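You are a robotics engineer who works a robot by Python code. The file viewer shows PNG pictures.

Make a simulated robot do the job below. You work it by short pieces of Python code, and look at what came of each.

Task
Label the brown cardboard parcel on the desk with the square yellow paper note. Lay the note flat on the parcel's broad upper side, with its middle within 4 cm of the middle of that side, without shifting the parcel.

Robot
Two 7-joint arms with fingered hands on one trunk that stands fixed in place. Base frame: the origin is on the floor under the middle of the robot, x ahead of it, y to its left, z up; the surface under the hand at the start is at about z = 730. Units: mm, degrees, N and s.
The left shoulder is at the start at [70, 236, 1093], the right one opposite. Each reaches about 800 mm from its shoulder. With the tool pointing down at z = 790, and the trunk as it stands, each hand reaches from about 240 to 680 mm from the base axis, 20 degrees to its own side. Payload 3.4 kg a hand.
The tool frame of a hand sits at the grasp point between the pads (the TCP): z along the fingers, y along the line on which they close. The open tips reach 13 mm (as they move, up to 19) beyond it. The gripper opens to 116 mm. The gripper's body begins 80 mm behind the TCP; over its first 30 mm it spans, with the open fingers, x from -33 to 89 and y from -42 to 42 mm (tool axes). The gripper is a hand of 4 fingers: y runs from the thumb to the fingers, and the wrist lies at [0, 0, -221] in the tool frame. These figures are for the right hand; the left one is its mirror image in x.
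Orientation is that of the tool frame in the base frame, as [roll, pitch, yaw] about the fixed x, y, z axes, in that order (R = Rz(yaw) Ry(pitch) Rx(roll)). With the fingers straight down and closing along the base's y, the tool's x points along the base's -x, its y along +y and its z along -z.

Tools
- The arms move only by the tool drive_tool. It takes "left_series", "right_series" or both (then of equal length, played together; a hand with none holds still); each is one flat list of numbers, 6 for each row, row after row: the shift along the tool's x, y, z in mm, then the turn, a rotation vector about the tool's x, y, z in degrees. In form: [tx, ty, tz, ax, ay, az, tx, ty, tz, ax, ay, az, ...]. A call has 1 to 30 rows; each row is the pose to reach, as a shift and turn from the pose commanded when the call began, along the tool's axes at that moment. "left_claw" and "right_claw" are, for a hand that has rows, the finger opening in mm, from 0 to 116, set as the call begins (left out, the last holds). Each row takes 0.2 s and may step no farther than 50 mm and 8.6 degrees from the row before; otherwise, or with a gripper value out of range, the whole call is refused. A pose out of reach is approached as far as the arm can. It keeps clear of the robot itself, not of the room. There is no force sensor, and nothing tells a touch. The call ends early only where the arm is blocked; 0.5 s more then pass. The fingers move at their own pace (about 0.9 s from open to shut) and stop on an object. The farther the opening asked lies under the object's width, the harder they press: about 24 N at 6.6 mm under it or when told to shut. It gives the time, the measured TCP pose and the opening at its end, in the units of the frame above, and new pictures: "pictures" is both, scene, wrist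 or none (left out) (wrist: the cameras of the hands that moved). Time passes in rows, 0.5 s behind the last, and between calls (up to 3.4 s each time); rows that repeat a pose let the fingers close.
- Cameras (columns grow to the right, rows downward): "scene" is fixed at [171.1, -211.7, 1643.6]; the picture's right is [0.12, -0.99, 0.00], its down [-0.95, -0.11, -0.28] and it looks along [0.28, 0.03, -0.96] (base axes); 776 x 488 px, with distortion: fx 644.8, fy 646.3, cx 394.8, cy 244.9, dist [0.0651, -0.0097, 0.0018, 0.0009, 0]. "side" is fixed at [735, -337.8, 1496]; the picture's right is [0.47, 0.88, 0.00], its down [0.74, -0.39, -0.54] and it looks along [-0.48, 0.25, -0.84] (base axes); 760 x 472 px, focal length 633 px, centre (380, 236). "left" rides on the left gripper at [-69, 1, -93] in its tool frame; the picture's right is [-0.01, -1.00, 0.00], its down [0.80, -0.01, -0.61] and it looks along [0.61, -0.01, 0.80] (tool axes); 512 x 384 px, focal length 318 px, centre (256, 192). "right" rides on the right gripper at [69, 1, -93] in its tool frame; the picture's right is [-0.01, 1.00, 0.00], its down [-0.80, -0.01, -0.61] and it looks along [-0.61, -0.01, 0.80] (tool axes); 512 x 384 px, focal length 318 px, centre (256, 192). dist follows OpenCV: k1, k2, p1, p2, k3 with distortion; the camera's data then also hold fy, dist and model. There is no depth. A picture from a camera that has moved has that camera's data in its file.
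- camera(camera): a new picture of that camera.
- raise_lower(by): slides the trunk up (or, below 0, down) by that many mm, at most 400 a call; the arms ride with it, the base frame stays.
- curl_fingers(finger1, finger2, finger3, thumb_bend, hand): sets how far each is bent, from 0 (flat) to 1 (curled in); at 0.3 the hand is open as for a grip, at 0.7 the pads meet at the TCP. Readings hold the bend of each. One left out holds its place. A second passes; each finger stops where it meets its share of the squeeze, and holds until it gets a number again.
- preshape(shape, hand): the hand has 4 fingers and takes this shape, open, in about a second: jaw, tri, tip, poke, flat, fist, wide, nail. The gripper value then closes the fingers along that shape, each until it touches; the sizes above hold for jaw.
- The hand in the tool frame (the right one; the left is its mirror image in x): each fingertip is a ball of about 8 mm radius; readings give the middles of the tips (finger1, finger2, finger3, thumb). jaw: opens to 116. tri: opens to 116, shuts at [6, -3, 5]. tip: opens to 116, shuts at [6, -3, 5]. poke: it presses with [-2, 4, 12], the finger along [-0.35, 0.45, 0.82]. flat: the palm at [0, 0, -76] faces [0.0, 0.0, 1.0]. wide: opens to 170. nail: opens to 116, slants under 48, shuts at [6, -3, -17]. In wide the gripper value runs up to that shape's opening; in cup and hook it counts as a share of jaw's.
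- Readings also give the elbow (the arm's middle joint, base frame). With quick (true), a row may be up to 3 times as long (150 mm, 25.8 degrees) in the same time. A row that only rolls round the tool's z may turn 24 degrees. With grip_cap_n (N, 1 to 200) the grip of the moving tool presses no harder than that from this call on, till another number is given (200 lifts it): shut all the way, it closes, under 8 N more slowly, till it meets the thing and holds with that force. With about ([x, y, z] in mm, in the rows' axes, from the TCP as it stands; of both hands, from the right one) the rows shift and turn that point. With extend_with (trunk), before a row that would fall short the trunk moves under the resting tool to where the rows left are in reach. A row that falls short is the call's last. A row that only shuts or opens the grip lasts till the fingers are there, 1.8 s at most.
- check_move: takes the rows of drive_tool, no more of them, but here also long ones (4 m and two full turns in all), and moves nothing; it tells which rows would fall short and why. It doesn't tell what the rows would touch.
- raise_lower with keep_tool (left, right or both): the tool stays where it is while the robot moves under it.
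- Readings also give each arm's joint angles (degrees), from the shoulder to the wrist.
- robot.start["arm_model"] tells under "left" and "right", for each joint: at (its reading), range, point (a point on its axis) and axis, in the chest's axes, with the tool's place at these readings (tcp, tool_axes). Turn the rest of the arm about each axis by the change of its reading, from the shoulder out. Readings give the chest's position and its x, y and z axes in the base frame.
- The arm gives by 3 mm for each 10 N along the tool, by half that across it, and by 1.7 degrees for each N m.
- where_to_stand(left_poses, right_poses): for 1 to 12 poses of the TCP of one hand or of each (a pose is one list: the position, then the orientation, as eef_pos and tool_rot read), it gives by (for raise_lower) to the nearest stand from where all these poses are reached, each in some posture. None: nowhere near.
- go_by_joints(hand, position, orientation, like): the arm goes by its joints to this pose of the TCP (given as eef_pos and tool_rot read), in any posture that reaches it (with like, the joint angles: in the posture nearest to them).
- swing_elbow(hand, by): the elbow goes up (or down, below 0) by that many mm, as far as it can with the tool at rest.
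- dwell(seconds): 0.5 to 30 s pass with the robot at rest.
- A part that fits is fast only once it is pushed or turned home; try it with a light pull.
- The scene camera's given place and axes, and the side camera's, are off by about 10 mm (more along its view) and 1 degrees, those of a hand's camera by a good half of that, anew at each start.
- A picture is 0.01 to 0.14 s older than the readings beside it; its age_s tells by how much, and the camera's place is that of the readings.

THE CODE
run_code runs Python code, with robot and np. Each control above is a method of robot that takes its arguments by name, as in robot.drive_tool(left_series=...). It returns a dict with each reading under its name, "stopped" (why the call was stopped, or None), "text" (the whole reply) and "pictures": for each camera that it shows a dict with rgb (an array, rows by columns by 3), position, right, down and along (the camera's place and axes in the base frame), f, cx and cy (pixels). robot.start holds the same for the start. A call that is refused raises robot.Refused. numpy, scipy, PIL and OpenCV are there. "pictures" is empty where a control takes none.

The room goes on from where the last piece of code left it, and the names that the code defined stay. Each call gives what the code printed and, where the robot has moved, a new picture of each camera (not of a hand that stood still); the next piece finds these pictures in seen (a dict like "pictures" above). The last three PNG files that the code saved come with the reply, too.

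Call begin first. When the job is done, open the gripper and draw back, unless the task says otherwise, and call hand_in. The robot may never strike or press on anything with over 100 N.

Request:
begin()

```text
The code runs in /workdir/runs/start0.
clock: 0.0
left_eef_pos: [484.3, -27.6, 1010.5]
left_tool_rot: [179.9, 0.0, 180.0]
left_width: 116.0
left_shape: jaw
left_bend: [0.3, 0.3, 0.3, 0.3]
left_fingertips: [[-18.6, 65.5, 4.7], [19.5, 66.8, 5.7], [18.8, -65.7, 5.1], [-19.7, -65.6, 5.4]]
left_joint angles: [102.0, 4.9, -80.1, 69.3, -82.4, 104.3, -23.5]
left_elbow: [339.2, 230.5, 1154.3]
right_eef_pos: [403.7, -332.8, 991.4]
right_tool_rot: [-180.0, 0.0, 180.0]
right_width: 115.9
right_shape: jaw
right_bend: [0.3, 0.3, 0.3, 0.3]
right_fingertips: [[18.8, 65.7, 4.9], [-19.4, 65.6, 4.2], [-18.9, -66.0, 5.5], [18.7, -66.3, 5.4]]
right_joint angles: [74.6, 72.0, -49.9, 113.4, -84.1, 115.2, 130.9]
right_elbow: [175.9, -488.4, 1083.9]
trunk travel left (down, up): [-600.0, 340.0]
chest position: [2.8, -1.9, 1092.6]
chest axes: [[1.0, 0.0, -0.0028], [0.0, 1.0, 0.0014], [0.0028, -0.0014, 1.0]]
at 0 s; pictures: scene, right, left, side
```

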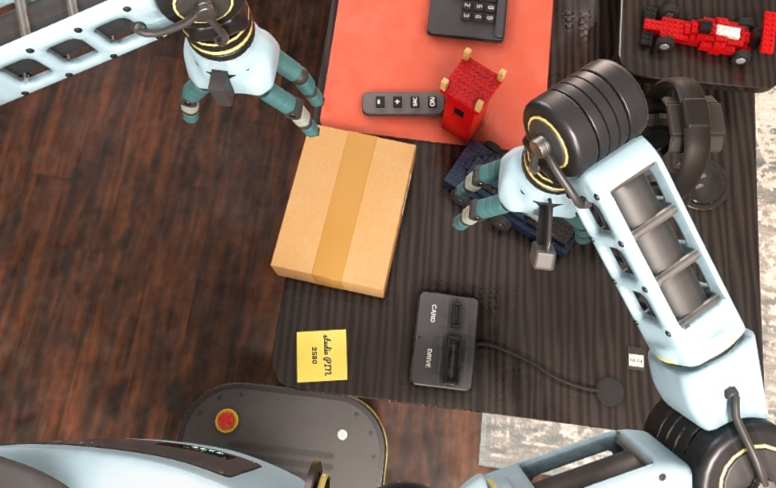

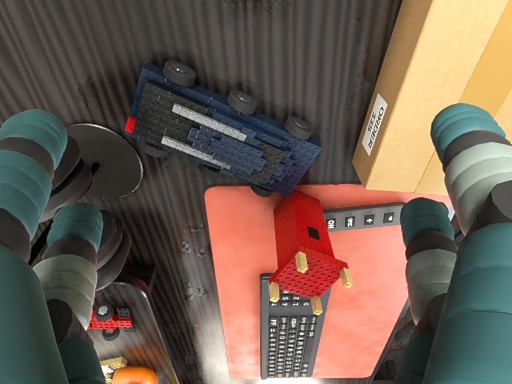

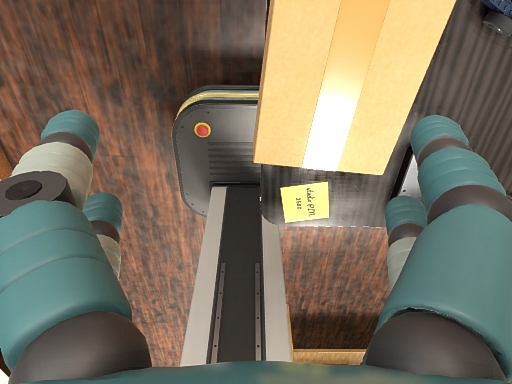

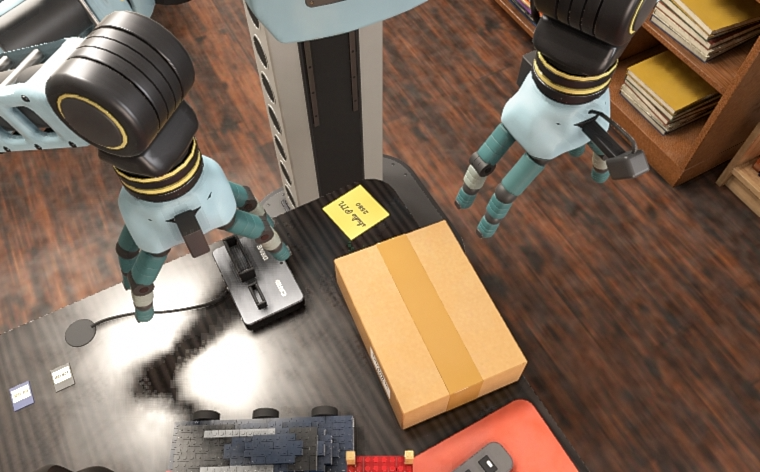

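```python
import numpy as np, cv2
from PIL import Image
S=robot.start
print(S.keys())
for k,p in S['pictures'].items():
    print(k,{a:(b if a!='rgb' else b.shape) for a,b in p.items()})
print(S['arm_model'])
def up(p,name,box=None,s=3):
    im=Image.fromarray(p['rgb'].astype(np.uint8))
    if box: im=im.crop(box)
    im=im.resize((int(im.width*s),int(im.height*s)),Image.LANCZOS); im.save(name)
up(S['pictures']['scene'],'a.png',(250,250,490,430),5)
up(S['pictures']['side'],'b.png',(270,150,540,330),4)
up(S['pictures']['left'],'c.png',(230,120,430,260),5)
```

```text
dict_keys(['stopped', 'text', 'clock', 'left_eef_pos', 'left_tool_rot', 'left_width', 'left_shape', 'left_bend', 'left_fingertips', 'left_joint angles', 'left_elbow', 'right_eef_pos', 'right_tool_rot', 'right_width', 'right_shape', 'right_bend', 'right_fingertips', 'right_joint angles', 'right_elbow', 'trunk travel left (down, up)', 'chest position', 'chest axes', 'pictures', 'arm_model'])
scene {'position': array([ 171.1, -211.7, 1643.6]), 'right': array([ 0.1154, -0.9933,  0.    ]), 'down': array([-0.9533, -0.1107, -0.2808]), 'along': array([ 0.279 ,  0.0324, -0.9598]), 'f': 644.8, 'cx': 394.8, 'cy': 244.9, 'fy': 646.3, 'dist': array([ 0.0651, -0.0097,  0.0018,  0.0009,  0.    ]), 'model': 'radial', 'age_s': 0.119, 'rgb': (488, 776, 3)}
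right {'position': array([ 336.4, -332.7, 1085. ]), 'right': array([0.0085, 1.    , 0.001 ]), 'down': array([ 0.7956, -0.0073,  0.6058]), 'along': array([ 0.6058, -0.0044, -0.7956]), 'f': 318.0, 'cx': 256.0, 'cy': 192.0, 'age_s': 0.106, 'rgb': (384, 512, 3)}
left {'position': array([ 553.5,  -26.8, 1104.3]), 'right': array([ 0.0095, -1.    , -0.0028]), 'down': array([-0.7935, -0.0092,  0.6086]), 'along': array([-0.6085, -0.0036, -0.7935]), 'f': 318.0, 'cx': 256.0, 'cy': 192.0, 'age_s': 0.112, 'rgb': (384, 512, 3)}
side {'position': array([ 735. , -337.8, 1496. ]), 'right': array([0.468 , 0.8838, 0.    ]), 'down': array([ 0.7428, -0.3933, -0.5418]), 'along': array([-0.4788,  0.2535, -0.8405]), 'f': 633.3, 'cx': 380.0, 'cy': 236.0, 'age_s': 0.116, 'rgb': (472, 760, 3)}
{'left': {'at': [102.05, 4.87, -80.06, 69.33, -82.45, 104.28, -23.55], 'range': [[-66.0, 170.0], [-23.0, 147.0], [-147.0, 147.0], [2.0, 144.0], [-164.0, 164.0], [-115.0, 115.0], [-172.0, 172.0]], 'point': [[67.0, 170.8, 0.0], [67.0, 237.7, -0.1], [146.9, 244.7, 17.2], [334.6, 232.9, 62.9], [397.8, 158.8, 91.0], [477.5, -24.4, 142.6], [477.7, -24.5, 87.6]], 'axis': [[0.0, -1.0, 0.0014], [-0.2115, 0.0014, 0.9774], [-0.9739, -0.0852, -0.2106], [0.2226, -0.1734, -0.9594], [-0.3861, 0.8879, -0.2501], [0.9167, 0.3996, 0.0035], [-0.0046, 0.0019, 1.0]], 'slides': [False, False, False, False, False, False, False], 'tcp': [478.5, -24.8, -78.8], 'tool_axes': [[-1.0, -0.0001, -0.0046], [0.0, 1.0, -0.0019], [0.0046, -0.0019, -1.0]]}, 'right': {'at': [74.63, 72.04, -49.88, 113.37, -84.12, 115.17, 130.94], 'range': [[-66.0, 170.0], [-23.0, 147.0], [-147.0, 147.0], [2.0, 144.0], [-164.0, 164.0], [-115.0, 115.0], [-172.0, 172.0]], 'point': [[67.0, -167.6, 0.5], [67.0, -234.5, 0.6], [91.4, -312.6, -5.9], [173.3, -487.9, -8.8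], [257.3, -452.5, 35.5], [397.9, -329.8, 123.5], [398.2, -330.0, 68.5]], 'axis': [[0.0, -1.0, 0.0014], [-0.2624, -0.0014, -0.965], [0.2976, -0.9514, -0.0795], [-0.3908, -0.1974, 0.899], [0.6815, 0.5945, 0.4268], [-0.6555, 0.7552, -0.0052], [0.0047, -0.0028, -1.0]], 'slides': [False, False, False, False, False, False, False], 'tcp': [398.9, -330.5, -97.9], 'tool_axes': [[-1.0, -0.0004, -0.0047], [-0.0004, 1.0, -0.0028], [0.0047, -0.0028, -1.0]]}}
at 0 s; pictures: a.png, b.png, c.png
```

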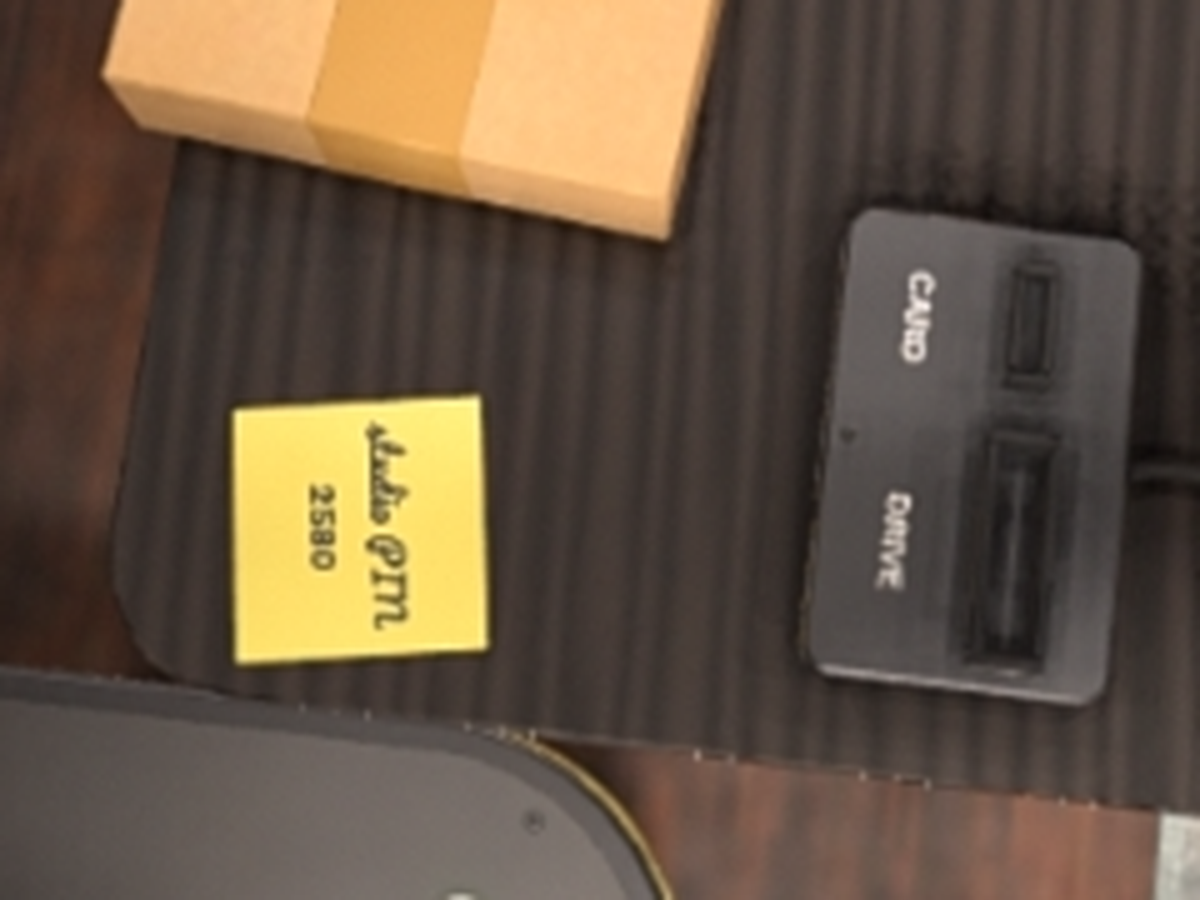

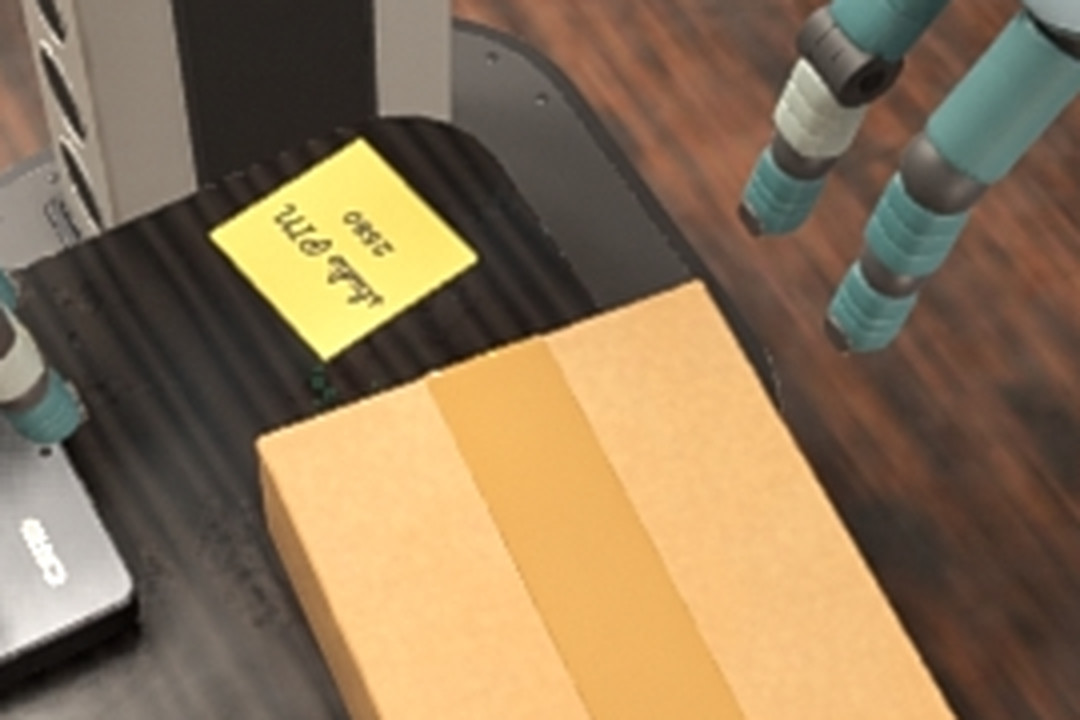

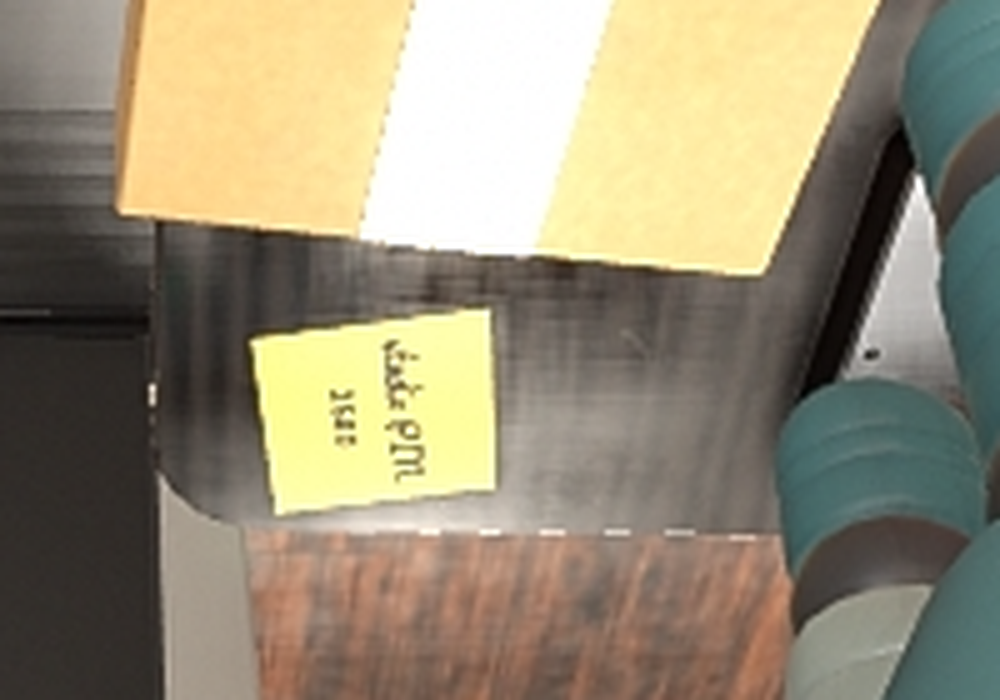

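```python
def ray(p,u,v):
    fx=p['f']; fy=p.get('fy',fx)
    if 'dist' in p:
        K=np.array([[fx,0,p['cx']],[0,fy,p['cy']],[0,0,1]])
        x,y=cv2.undistortPoints(np.array([[[u,v]]],float),K,np.array(p['dist'],float))[0,0]
    else:
        x=(u-p['cx'])/fx; y=(v-p['cy'])/fy
    d=np.array(p['along'])+x*np.array(p['right'])+y*np.array(p['down'])
    return np.array(p['position'],float), d/np.linalg.norm(d)
def onz(p,u,v,z):
    o,d=ray(p,u,v); return o+d*(z-o[2])/d[2]
def tri(*obs):
    A=np.zeros((3,3)); b=np.zeros(3); rs=[]
    for p,u,v in obs:
        o,d=ray(p,u,v); M=np.eye(3)-np.outer(d,d); A+=M; b+=M@o; rs.append((o,M))
    X=np.linalg.solve(A,b)
    return X.round(1),[round(float(np.linalg.norm(M@(X-o))),1) for o,M in rs]
def proj(p,X):
    X=np.array(X,float)-p['position']
    x,y,z=X@p['right'],X@p['down'],X@p['along']
    x/=z;y/=z
    if 'dist' in p:
        k1,k2,p1,p2,k3=p['dist']; r2=x*x+y*y; c=1+k1*r2+k2*r2*r2
        x,y=x*c+2*p1*x*y+p2*(r2+2*x*x), y*c+p1*(r2+2*y*y)+2*p2*x*y
    return np.array([p['cx']+p['f']*x,p['cy']+p.get('fy',p['f'])*y])
P=S['pictures']; sc,sd,lf,rt=P['scene'],P['side'],P['left'],P['right']
a=lambda u,v:(sc,250+u/5-.5,250+v/5-.5)
b=lambda u,v:(sd,270+u/4-.5,150+v/4-.5)
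c=lambda u,v:(lf,230+u/5-.5,120+v/5-.5)
pts={'far-left':(a(232,410),b(479,259),c(250,340)),'far-right':(a(480,395),b(326,361),c(490,308)),'near-right':(a(489,649),b(209,233),c(496,488)),'near-left':(a(237,664),b(361,138),c(276,514)),
'box nl':(a(103,75),b(700,281),c(118,212)),'box nr':(a(676,205),b(257,440),c(765,275))}
for k,o in pts.items():
    print(k,tri(*o),[onz(*x,730).round(0) for x in o])
print('box fl',tri((sc,320,126),(sd,526,362)))
print('box fr',tri((sc,416,145),(sd,405,416)))
for o in [a(180,140),a(115,530),a(300,712),a(700,755),a(1100,805),c(158,230),c(155,440),c(250,527),c(750,538),b(595,305),b(510,180),b(330,132),b(30,265)]:
    print(onz(*o,730).round(0))
```

```text
far-left (array([285.9, -67.6, 745.7]), [10.1, 15.5, 6.2]) [array([294., -56., 730.]), array([271., -77., 730.]), array([275., -63., 730.])]
far-right (array([ 297.5, -134.9,  743.4]), [10.3, 15.6, 7.0]) [array([ 306., -126.,  730.]), array([ 285., -147.,  730.]), array([ 288., -132.,  730.])]
near-right (array([ 229. , -147.3,  743. ]), [10.8, 16.6, 7.4]) [array([ 237., -138.,  730.]), array([ 214., -160.,  730.]), array([ 218., -144.,  730.])]
near-left (array([217.9, -79.9, 744.9]), [10.3, 16.2, 6.8]) [array([225., -69., 730.]), array([201., -90., 730.]), array([206., -75., 730.])]
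box nl (array([363.4, -28.9, 804.5]), [9.5, 13.8, 4.7]) [array([386.,  -3., 730.]), array([318., -10., 730.]), array([319., -24., 730.])]
box nr (array([ 345.5, -183.3,  796.5]), [9.4, 13.7, 7.1]) [array([ 367., -174.,  730.]), array([ 303., -183.,  730.]), array([ 300., -208.,  730.])]
box fl (array([574.2, -60.7, 810.2]), [3.0, 3.0])
box fr (array([ 563.1, -205.4,  802.9]), [9.4, 9.4])
[370. -29. 730.]
[257. -29. 730.]
[214. -88. 730.]
[ 215. -199.  730.]
[ 215. -309.  730.]
[313. -35. 730.]
[236. -36. 730.]
[200. -67. 730.]
[ 197. -229.  730.]
[309. -49. 730.]
[245. -49. 730.]
[193. -99. 730.]
[ 197. -224.  730.]
at 0 s; pictures: none, as the robot has not moved
```

```python
from scipy.spatial.transform import Rotation as Ro
last=dict(S)
def Rof(rpy): return Ro.from_euler('xyz',rpy,degrees=True).as_matrix()
def rpy(R): return Ro.from_matrix(R).as_euler('xyz',degrees=True)
cmd={h:(np.array(S[h+'_eef_pos'],float),Rof(S[h+'_tool_rot'])) for h in('left','right')}
def upd(r):
    for k,v in r.items():
        if k not in('pictures',): last[k]=v
    return r
def pose(h): return np.array(last[h+'_eef_pos'],float),Rof(last[h+'_tool_rot'])
def rows_to(h,p,R,step=30,astep=6,nmin=1,frm=None):
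    p0,R0=frm if frm is not None else cmd[h]
    d=R0.T@(np.array(p,float)-p0); rv=Ro.from_matrix(R0.T@R).as_rotvec(degrees=True)
    n=int(max(nmin,np.ceil(np.linalg.norm(d)/step),np.ceil(np.linalg.norm(rv)/astep)))
    return [np.r_[d*(i+1)/n,rv*(i+1)/n] for i in range(n)]
def show(h):
    print(h,last[h+'_eef_pos'],last[h+'_tool_rot'],'w',last[h+'_width'],'j',last[h+'_joint angles'],'el',last[h+'_elbow'])
def move(h,p,R=None,step=30,astep=6,claw=None,pics=None,hold=0,quiet=False,**kw):
    if R is None: R=cmd[h][1]
    p=np.array(p,float)
    rows=rows_to(h,p,R,step,astep)
    rows+= [rows[-1]]*hold
    assert len(rows)<=30,len(rows)
    args={h+'_series':[float(x) for r in rows for x in r]}
    if claw is not None: args[h+'_claw']=claw
    if pics: args['pictures']=pics
    r=upd(robot.drive_tool(**args,**kw))
    if r['stopped']:
        print('STOPPED',r['stopped'],r['text']); cmd[h]=pose(h)
    else: cmd[h]=(p,R)
    if not quiet: show(h)
    return r
def check(h,p,R):
    rows=rows_to(h,p,R,step=50,astep=10)
    return robot.check_move(**{h+'_series':[float(x) for r in rows for x in r]})['text']
Rz=lambda a:Ro.from_euler('z',a,degrees=True).as_matrix()
Ry=lambda a:Ro.from_euler('y',a,degrees=True).as_matrix()
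Rx=lambda a:Ro.from_euler('x',a,degrees=True).as_matrix()
RD=np.diag([-1.,1,-1])
views=[(S['pictures']['left'],)+pose('left')]
for p,R in [([400,-60,940],RD),([330,40,900],Rz(45)@RD),([260,70,900],Rz(90)@RD),([330,-60,900],Ry(-20)@RD)]:
    print(check('left',p,R))
```

```text
every row is in reach
left fingertips at the last pose, as now bent (base frame): [[418.0, 7.0, 937.0], [380.0, 7.0, 937.0], [380.0, -125.0, 937.0], [418.0, -125.0, 937.0]]
every row is in reach
left fingertips at the last pose, as now bent (base frame): [[295.0, 101.0, 896.0], [268.0, 74.0, 896.0], [362.0, -19.0, 897.0], [389.0, 8.0, 897.0]]
every row is in reach
left fingertips at the last pose, as now bent (base frame): [[193.0, 90.0, 896.0], [193.0, 52.0, 896.0], [325.0, 52.0, 896.0], [325.0, 90.0, 896.0]]
every row is in reach
left fingertips at the last pose, as now bent (base frame): [[348.0, 7.0, 903.0], [312.0, 7.0, 890.0], [312.0, -125.0, 891.0], [348.0, -125.0, 904.0]]
at 0 s; pictures: scene, side
```

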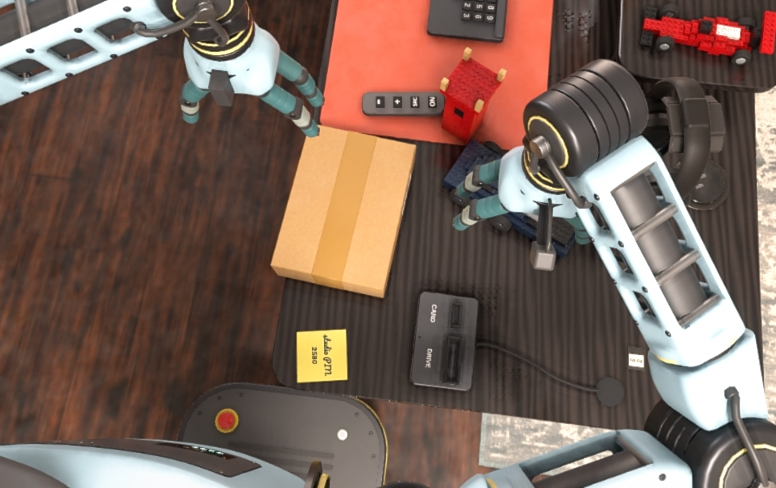

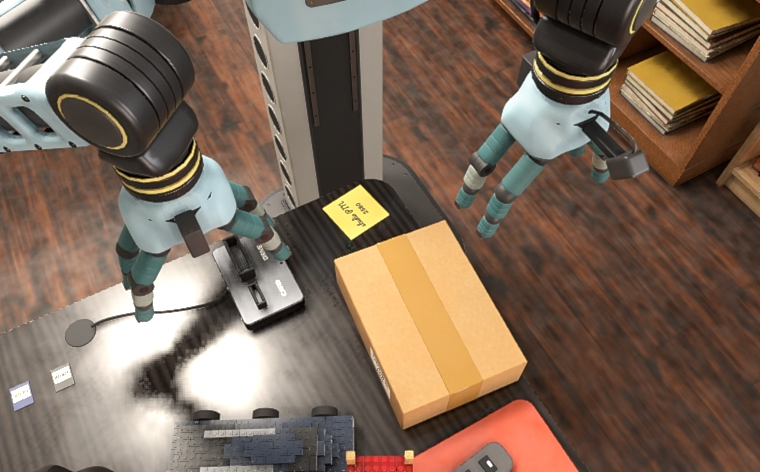

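```python
def snap(h='left'):
    r=upd(robot.camera(camera=h)); p=r['pictures'][h]
    return p
def view(p,R,name):
    move('left',p,R)
    upd(robot.dwell(seconds=0.5))
    pic=snap('left'); views.append((pic,)+pose('left')); up(pic,name,None,2)
view([400,-60,940],RD,'v1.png')
view([330,-60,900],Ry(-20)@RD,'v2.png')
view([330,40,900],Rz(45)@RD,'v3.png')
```

```text
left [397.9, -60.1, 940.7] [179.9, 0.0, 180.0] w 116.0 j [95.5, 6.6, -83.4, 91.3, -84.4, 97.1, -4.7] el [342.4, 237.5, 1119.9]
left [328.4, -59.3, 902.3] [-179.7, 20.0, -179.8] w 116.0 j [98.2, 5.3, -91.5, 118.8, -101.8, 93.1, 23.5] el [343.0, 234.5, 1133.1]
left [330.2, 40.0, 902.7] [-179.9, -0.1, -134.8] w 116.0 j [91.3, 29.6, -85.0, 123.9, -86.1, 93.8, 49.6] el [321.0, 346.5, 1102.9]
at 7 s; pictures: scene, left, side, v1.png, v2.png, v3.png
```

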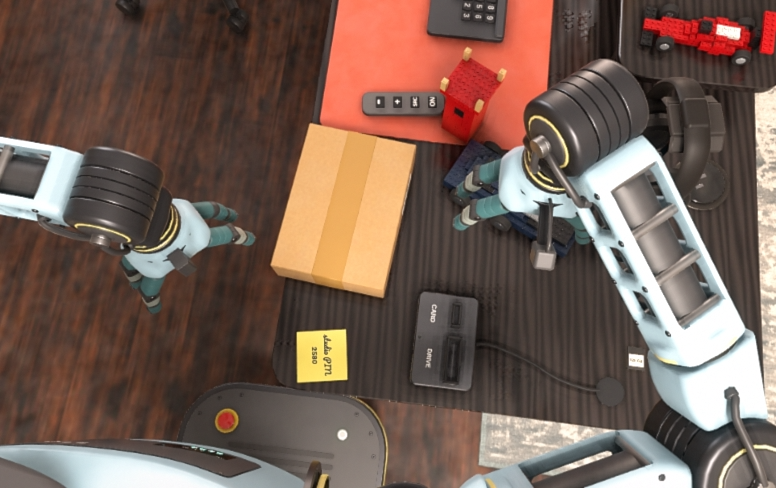

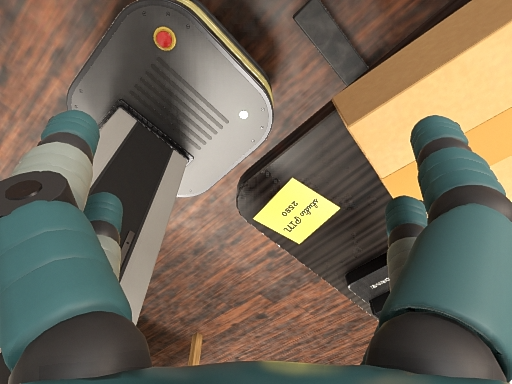

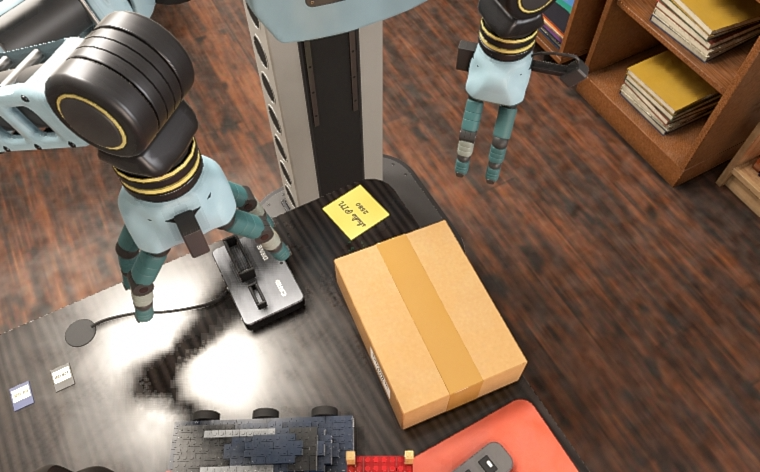

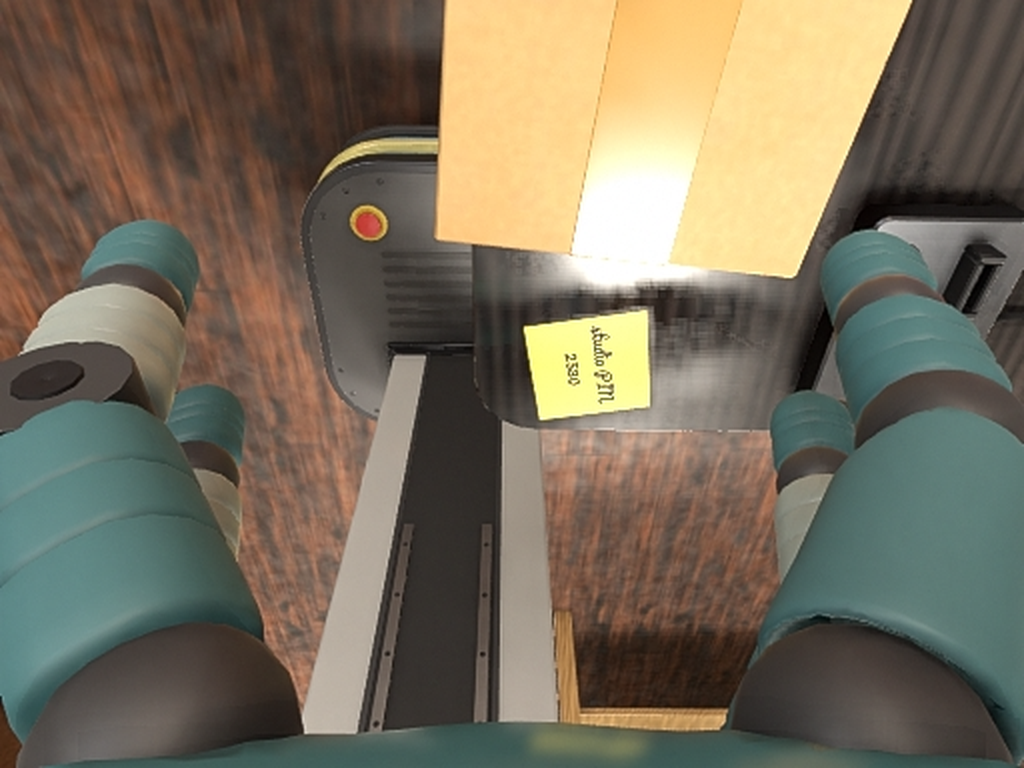

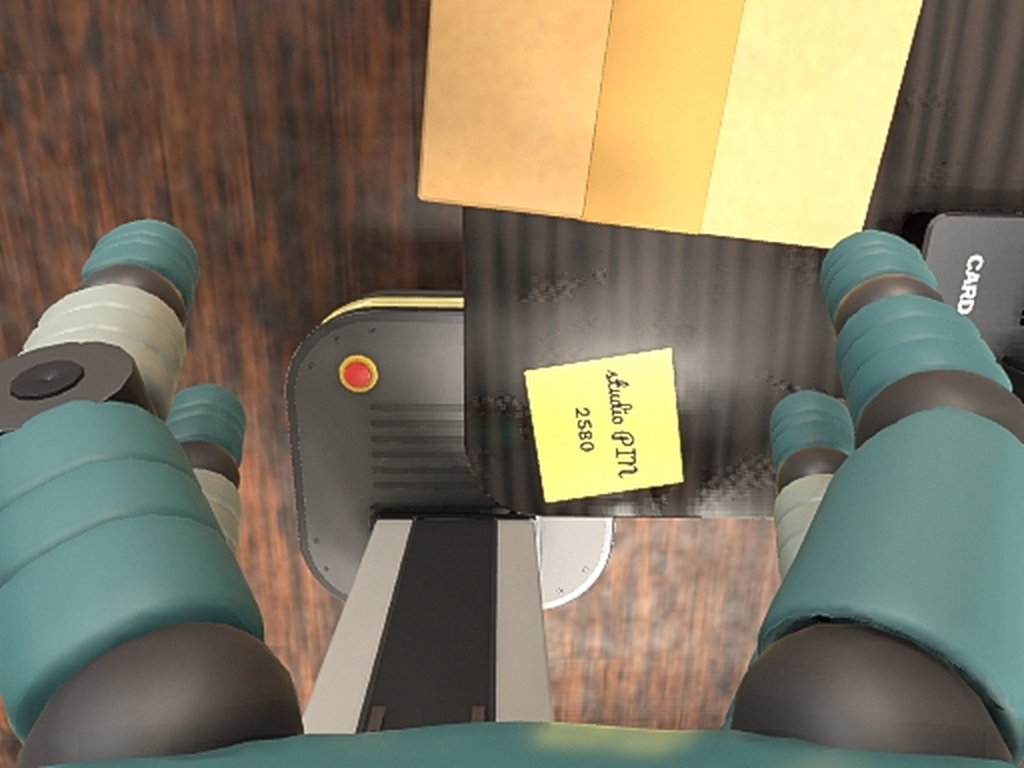

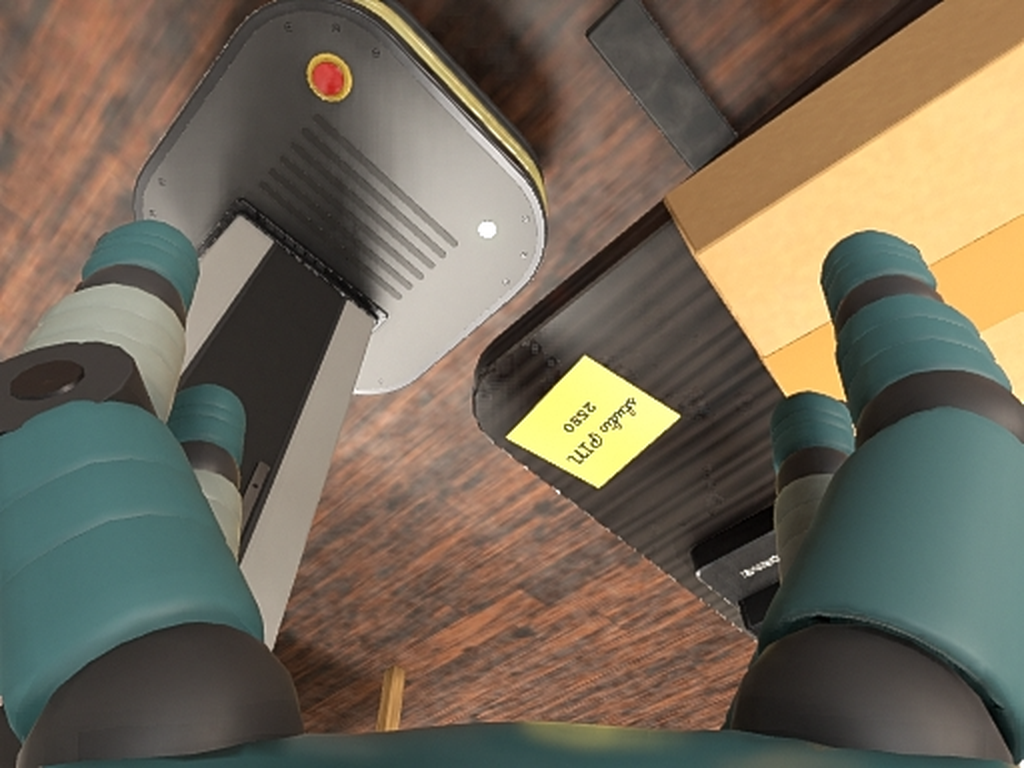

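```python
view([260,40,880],Rz(90)@RD,'v1.png')
view([260,20,830],Rx(-25)@Rz(90)@RD,'v2.png')
view([420,20,960],Rz(90)@RD,'v3.png')
```

```text
left [259.4, 41.1, 882.5] [-179.8, 0.0, -90.0] w 116.0 j [90.1, 27.8, -87.7, 136.2, -88.4, 91.7, 108.5] el [324.6, 337.4, 1095.9]
left [257.6, 24.4, 841.3] [179.7, -20.0, -90.2] w 116.0 j [78.4, 44.1, -91.0, 144.0, -105.6, 71.6, 100.1] el [284.1, 406.0, 1049.3]
left [418.8, 12.7, 971.3] [179.3, 4.8, -90.3] w 116.0 j [102.1, 16.4, -85.4, 94.4, -78.2, 101.7, 78.8] el [337.1, 285.2, 1152.0]
at 14 s; pictures: scene, left, side, v1.png, v2.png, v3.png
```

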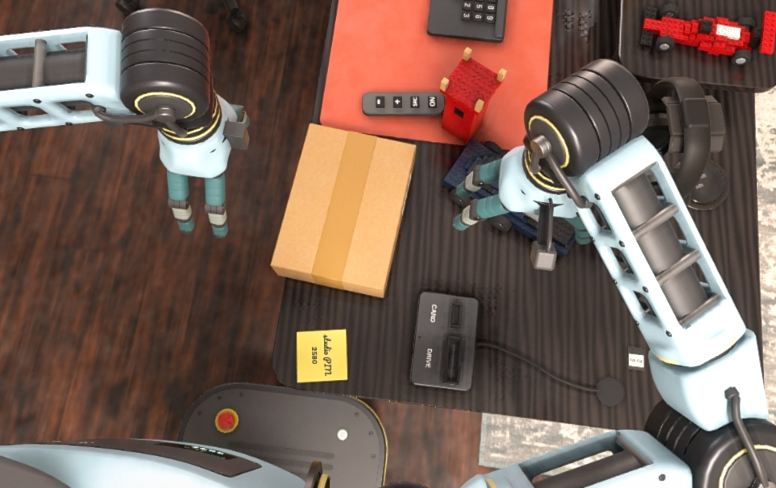

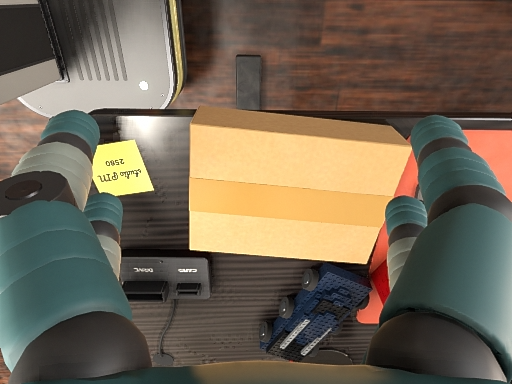

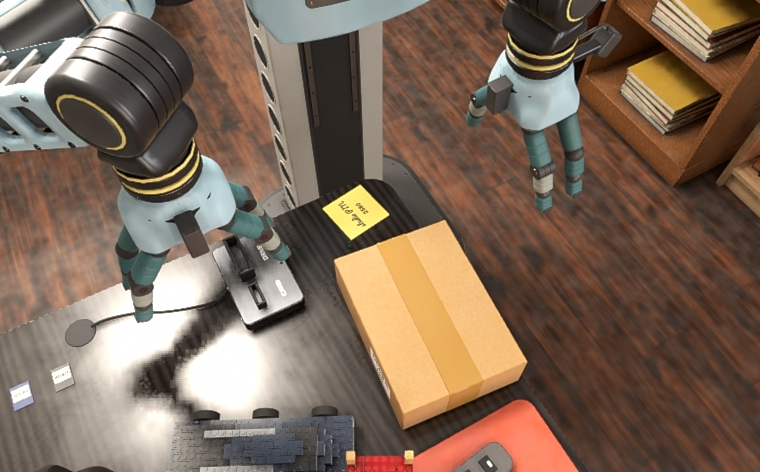

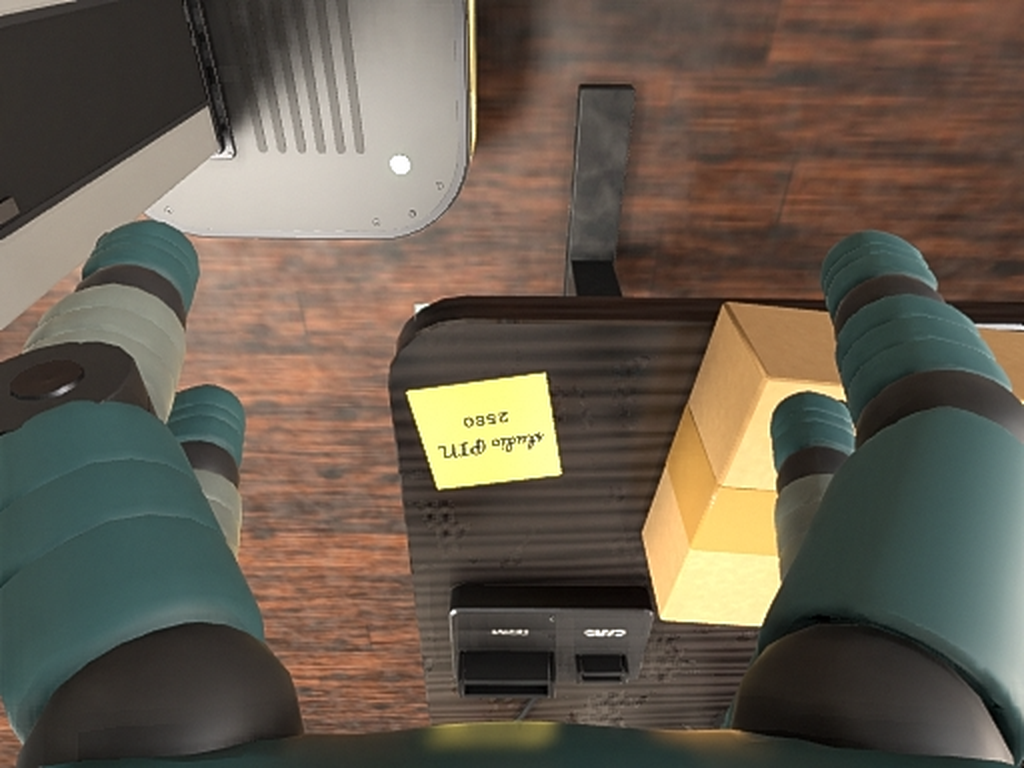

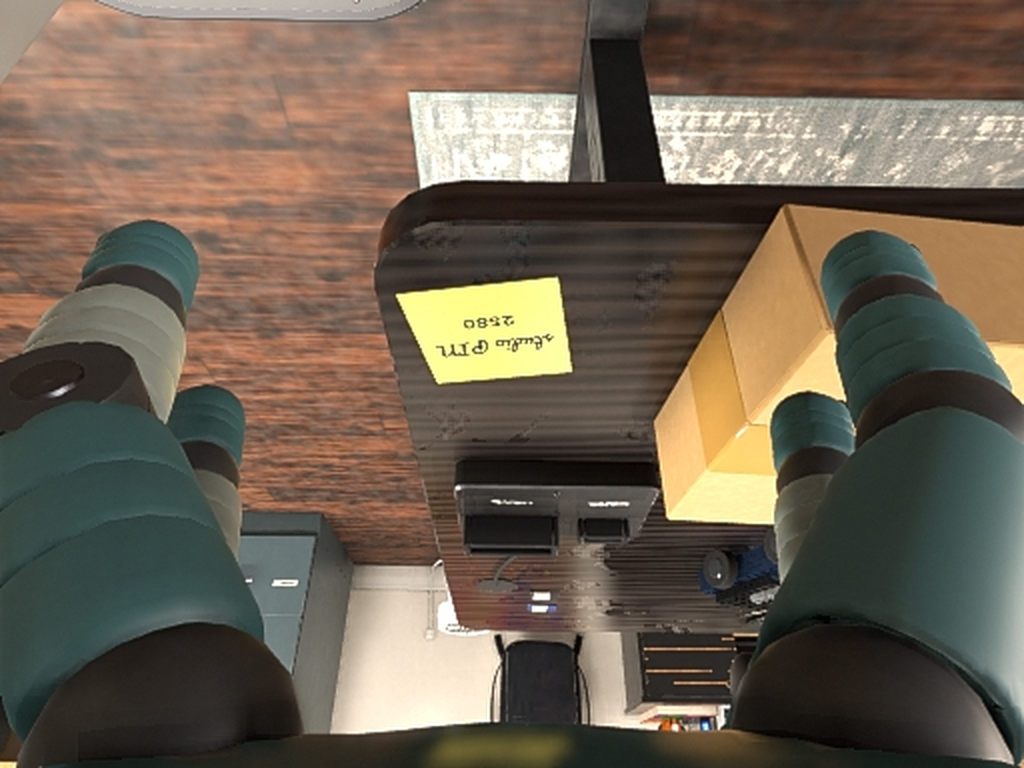

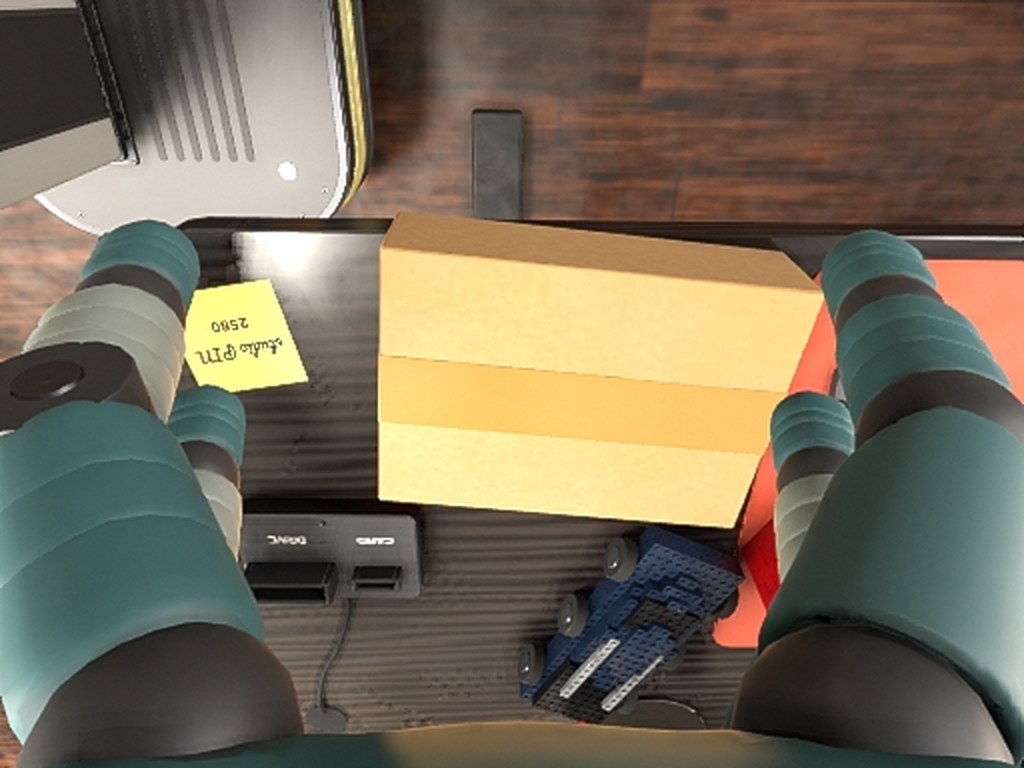

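```python
from scipy.optimize import least_squares
from scipy.ndimage import map_coordinates
def rows_to(h,p,R,step=30,astep=6,nmin=1,frm=None):
    p0,R0=frm if frm is not None else pose(h)
    d=R0.T@(np.array(p,float)-p0); rv=Ro.from_matrix(R0.T@R).as_rotvec(degrees=True)
    n=int(max(nmin,np.ceil(np.linalg.norm(d)/step),np.ceil(np.linalg.norm(rv)/astep)))
    return [np.r_[d*(i+1)/n,rv*(i+1)/n] for i in range(n)]
def refine_quad(pic,q,w=3):
    im=pic['rgb'].astype(float); g=im[...,1]-0.6*im[...,2]+0.3*im[...,0]
    q=np.array(q,float)
    for it in range(2):
        L=[]
        for i in range(4):
            A,B=q[i],q[(i+1)%4]; t=(B-A)/np.linalg.norm(B-A); n=np.array([-t[1],t[0]])
            ps=[]
            for s in np.linspace(.12,.88,25):
                c0=A+(B-A)*s; o=np.arange(-w,w+.01,.25)
                v=map_coordinates(g,[c0[1]+o*n[1],c0[0]+o*n[0]],order=1)
                d=np.abs(np.diff(v))**2; ps.append(c0+n*((o[1:]+o[:-1])/2@d/d.sum()))
            ps=np.array(ps); m=ps.mean(0); nn=np.linalg.svd(ps-m)[2][1]; L.append((nn,nn@m))
        q=np.array([np.linalg.solve(np.array([L[i-1][0],L[i][0]]),[L[i-1][1],L[i][1]]) for i in range(4)])
    return q
h2=lambda *pp:[(u/2-.25,v/2-.25) for u,v in pp]
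# order: far-left, far-right, near-right, near-left
init={0:[c(250,340)[1:],c(490,308)[1:],c(496,488)[1:],c(276,514)[1:]],
1:h2((524,326),(647,309),(650,406),(540,420)),2:h2((525,371),(672,348),(683,482),(546,502)),3:h2((585,355),(681,415),(599,488),(506,437)),
4:h2((546,373),(562,474),(439,489),(406,390)),5:h2((557,277),(572,372),(439,383),(396,294))}
obs=[]
for i,q in init.items():
    q2=refine_quad(views[i][0],q); print(i,np.abs(q2-np.array(q)).max().round(2))
    for k in range(4): obs.append((i,k,q2[k]))
for k,uv in zip((0,1),h2((270,280),(308,381))): obs.append((6,k,np.array(uv)))
# box top: 4 nl,5 nr,6 fl,7 fr ; 8 bottom nl ; 9 bottom nr
bx={0:{4:c(118,212)[1:],5:c(765,275)[1:]},1:dict(zip((4,5),h2((436,239),(796,277)))),2:dict(zip((4,),h2((419,199)))),3:dict(zip((4,8),h2((696,254),(664,196)))),
4:dict(zip((4,5,8,9),h2((765,376),(661,620),(725,302),(641,533)))),5:dict(zip((5,8,9),h2((669,519),(786,204),(654,421)))),6:dict(zip((4,5,6,7,8),h2((382,246),(378,498),(822,292),(733,528),(399,212))))}
for i,d in bx.items():
    for k,uv in d.items(): obs.append((i,k,np.array(uv)))
qs=refine_quad(sc,[a(232,410)[1:],a(480,395)[1:],a(489,649)[1:],a(237,664)[1:]])
qd=refine_quad(sd,[b(479,259)[1:],b(326,361)[1:],b(209,233)[1:],b(361,138)[1:]])
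for k in range(4): obs+= [('scene',k,qs[k]),('side',k,qd[k])]
obs+=[('scene',4,np.array(a(103,75)[1:])),('scene',6,np.array([310.5,123.5])),('scene',7,np.array([416,144.5])),('scene',9,np.array(a(667,240)[1:])),('scene',8,np.array(a(138,127)[1:])),
('side',4,np.array(b(700,281)[1:])),('side',5,np.array(b(257,440)[1:])),('side',6,np.array([526,362.])),('side',7,np.array([405,416.]))]
def corr(p,x):
    q=dict(p); M=np.c_[p['right'],p['down'],p['along']]
    q['position']=p['position']+M@x[:3]; M2=M@Ro.from_rotvec(x[3:6],degrees=True).as_matrix()
    q['right'],q['down'],q['along']=M2.T
    return q
X0=np.array([[286,-67,735],[297,-135,735],[229,-147,735],[218,-80,735],[363,-29,800],[345,-183,800],[574,-60,800],[563,-205,800],[363,-29,735],[345,-183,735]],float)
def res(x):
    X=x[18:].reshape(-1,3); r=[]
    for i,k,uv in obs:
        p=corr(sc,x[6:12]) if i=='scene' else corr(sd,x[12:18]) if i=='side' else corr(views[i][0],x[:6])
        r+=list((proj(p,X[k])-uv)/(0.5 if k<4 else 1.0))
    r+=list(x[:3]/4)+list(x[3:6]/.5)+list(x[6:9]/10)+list(x[9:12]/1)+list(x[12:15]/10)+list(x[15:18]/1)
    r+=list((X[[0,1,2,3,8,9],2]-X[:4,2].mean())/.5)+list((X[4:8,2]-X[4:8,2].mean())/.5)
    return np.array(r)
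sol=least_squares(res,np.r_[np.zeros(18),X0.ravel()],loss='soft_l1')
np.set_printoptions(suppress=True,precision=2,linewidth=150)
print(sol.x[:18].reshape(3,6)); XW=sol.x[18:].reshape(-1,3); print(XW)
rr=res(sol.x)[:2*len(obs)].reshape(-1,2); print(np.sqrt((rr**2).mean()),[(o[0],o[1],r.round(1)) for o,r in zip(obs,rr) if np.abs(r).max()>2])
print([np.linalg.norm(XW[i]-XW[(i+1)%4]).round(1) for i in range(4)])
CAL={'left':sol.x[:6],'scene':sol.x[6:12],'side':sol.x[12:18]}
print(np.sqrt(np.diag(np.linalg.inv(sol.jac.T@sol.jac)))[18:24])
```

```text
0 0.34
1 0.63
2 0.7
3 0.62
4 0.91
5 1.12
[[ -2.58   5.84 -11.56   1.08   0.92  -0.15]
 [  3.04   3.12 -18.59  -0.58   0.6   -0.44]
 [  1.61  -0.85  -2.75  -0.27   0.5    0.46]]
[[ 279.45  -69.79  728.97]
 [ 291.9  -140.05  728.92]
 [ 221.52 -152.48  728.77]
 [ 208.96  -82.13  728.78]
 [ 358.72  -28.65  788.94]
 [ 343.08 -188.31  789.02]
 [ 577.1   -50.65  788.93]
 [ 563.82 -209.24  789.03]
 [ 360.2   -29.28  728.99]
 [ 343.62 -188.27  728.95]]
0.6903360180536844 [(3, 1, array([-2.1,  0.4])), (3, 4, array([-2.3,  0.6]))]
[np.float64(71.4), np.float64(71.5), np.float64(71.5), np.float64(71.6)]
[0.34 0.39 0.98 0.4  0.49 0.98]
at 14 s; pictures: none, as the robot has not moved
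```

```python
def C(p,name): return corr(p,CAL[name])
for i,pp in {1:[(472,250),(474,350),(560,429),(760,430)],2:[(464,212),(465,330),(466,450),(560,516),(760,518)],4:[(470,318),(600,319),(710,320),(392,400),(410,560)],5:[(470,222),(600,222),(760,224)],6:[(240,230),(380,232)]}.items():
    print(i,[onz(C(views[i][0],'left'),*uv,729).round(1)[:2] for uv in h2(*pp)])
print([onz(C(sc,'scene'),*o[1:],729).round(1)[:2] for o in [a(180,140),a(115,530),a(300,712),a(700,755)]])
RH1=np.c_[[1,0,0],[0,0,1],[0,-1,0]].astype(float)   # fingers on top, camera toward robot
RH2=np.c_[[-1,0,0],[0,0,-1],[0,-1,0]].astype(float) # thumb on top, camera away
for nm,RH in(('1',RH1),('2',RH2)):
    ps=[[270,60,730,*rpy(RH)],[270,-25,730,*rpy(RH)],[270,-25,850,*rpy(RH)],[460,-90,820,*rpy(Rx(25)@RH)]]
    print(nm,rpy(RH),(Rx(25)@RH)[:,2],robot.where_to_stand(left_poses=[[float(x) for x in p] for p in ps])['text'])
print(check('left',[253,-125,760],Rz(10)@RD))
up(views[5][0],'a.png',(170,70,430,230),4)
```

```text
1 [array([325.9, -41.4]), array([262.1, -41.5]), array([201.3, -96.7]), array([ 202.2, -228.1])]
2 [array([352.8, -41.1]), array([299. , -41.4]), array([238.1, -41.7]), array([201.9, -90.2]), array([ 201.4, -194.7])]
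4 [array([241.9, -39.1]), array([302.8, -38.9]), array([354.7, -38.9]), array([201. , -87.8]), array([ 200.5, -214.5])]
5 [array([243.3, -40.5]), array([293.3, -39.6]), array([355.2, -39.4])]
6 [array([268.6, -40.9]), array([347.4, -41.2])]
[array([355.9, -41.6]), array([241.9, -42.4]), array([ 198.4, -102.4]), array([ 200.2, -215.2])]
1 [90.  0.  0.] [ 0.   -0.91 -0.42] by: 0.0
2 [ -90.    0. -180.] [ 0.   -0.91 -0.42] by: 0.0
every row is in reach
left fingertips at the last pose, as now bent (base frame): [[261.0, -57.0, 754.0], [224.0, -64.0, 754.0], [248.0, -194.0, 754.0], [285.0, -187.0, 754.0]]
at 14 s; pictures: scene, side, a.png
```

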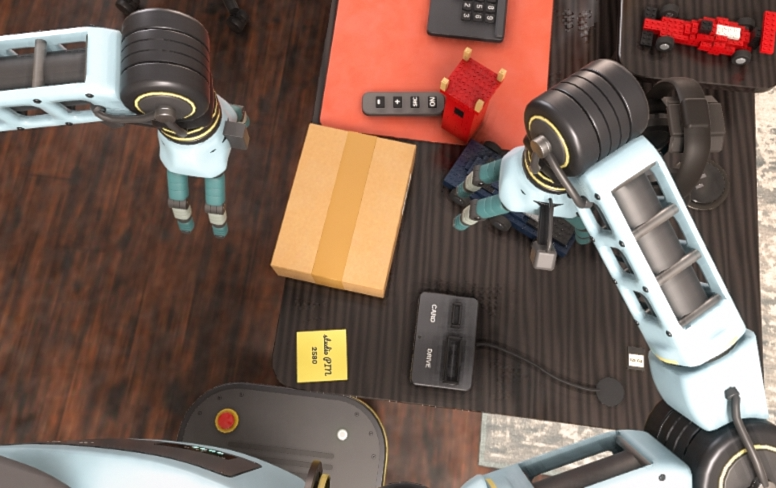

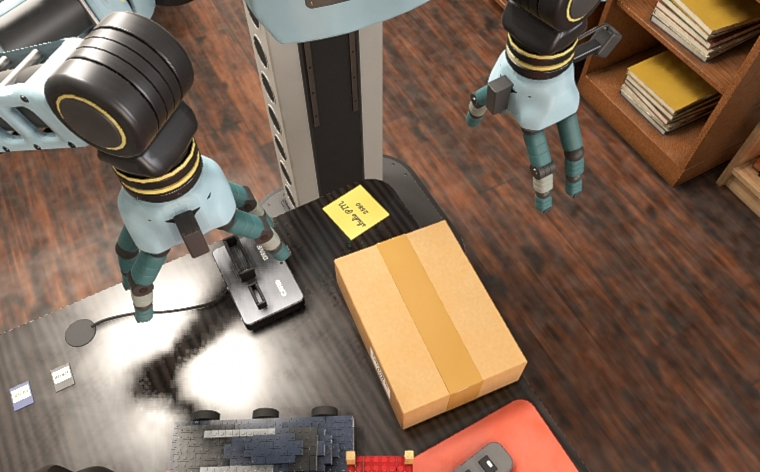

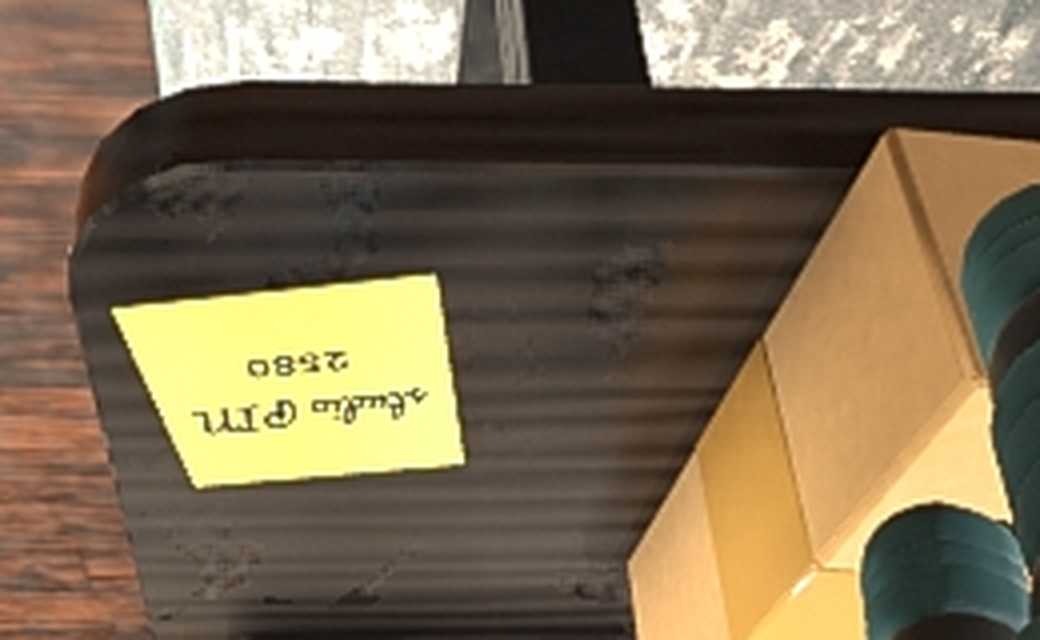

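```python
NC=XW[:4].mean(0); print(NC)
Rn=Rz(10)@RD
P0=NC+Rz(10)@np.array([0,-14,0.])
r=move('left',[300,-60,900],Rn,claw=6)
r=move('left',[P0[0],P0[1],800],Rn)
r=move('left',[P0[0],P0[1],760],Rn,step=15)
print(r['text'])
```

```text
[ 250.46 -111.11  728.86]
left [302.3, -60.8, 899.1] [179.8, 0.1, -169.6] w 7.0 j [92.8, 7.3, -86.6, 111.2, -86.3, 92.6, 24.4] el [344.8, 241.5, 1108.0]
left [251.4, -124.1, 802.1] [179.9, 0.0, -170.0] w 7.0 j [84.5, -8.3, -98.7, 102.8, -97.2, 83.5, 31.8] el [334.5, 169.6, 1062.7]
left [253.8, -125.4, 759.8] [-180.0, -0.1, -170.0] w 7.0 j [81.0, -9.3, -103.9, 99.5, -101.1, 79.2, 30.8] el [331.2, 163.0, 1042.3]
clock: 19.9
left_eef_pos: [253.8, -125.4, 759.8]
left_tool_rot: [-180.0, -0.1, -170.0]
left_width: 7.0
left_shape: jaw
left_bend: [0.68, 0.68, 0.69, 0.67]
left_fingertips: [[-19.6, 10.2, 4.9], [19.2, 11.1, 5.0], [19.5, -10.5, 4.2], [-19.0, -10.9, 4.3]]
left_joint angles: [81.0, -9.3, -103.9, 99.5, -101.1, 79.2, 30.8]
left_elbow: [331.2, 163.0, 1042.3]
right_eef_pos: [403.7, -333.0, 991.6]
right_tool_rot: [179.9, -0.1, 180.0]
right_width: 115.9
right_shape: jaw
right_bend: [0.3, 0.3, 0.3, 0.3]
right_fingertips: [[18.8, 65.7, 4.9], [-19.4, 65.6, 4.2], [-18.9, -66.0, 5.5], [18.7, -66.3, 5.4]]
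right_joint angles: [75.9, 72.0, -51.0, 113.1, -83.8, 115.2, 130.9]
right_elbow: [175.9, -488.5, 1082.3]
left joints allow a turn about the tool's z of: [200.0, -160.0]
trunk travel left (down, up): [-600.0, 340.0]
chest position: [1.8, -2.3, 1090.9]
chest axes: [[1.0, 0.0, -0.0023], [0.0, 1.0, 0.0019], [0.0023, -0.0019, 1.0]]
at 20 s; pictures: scene, left, side
```

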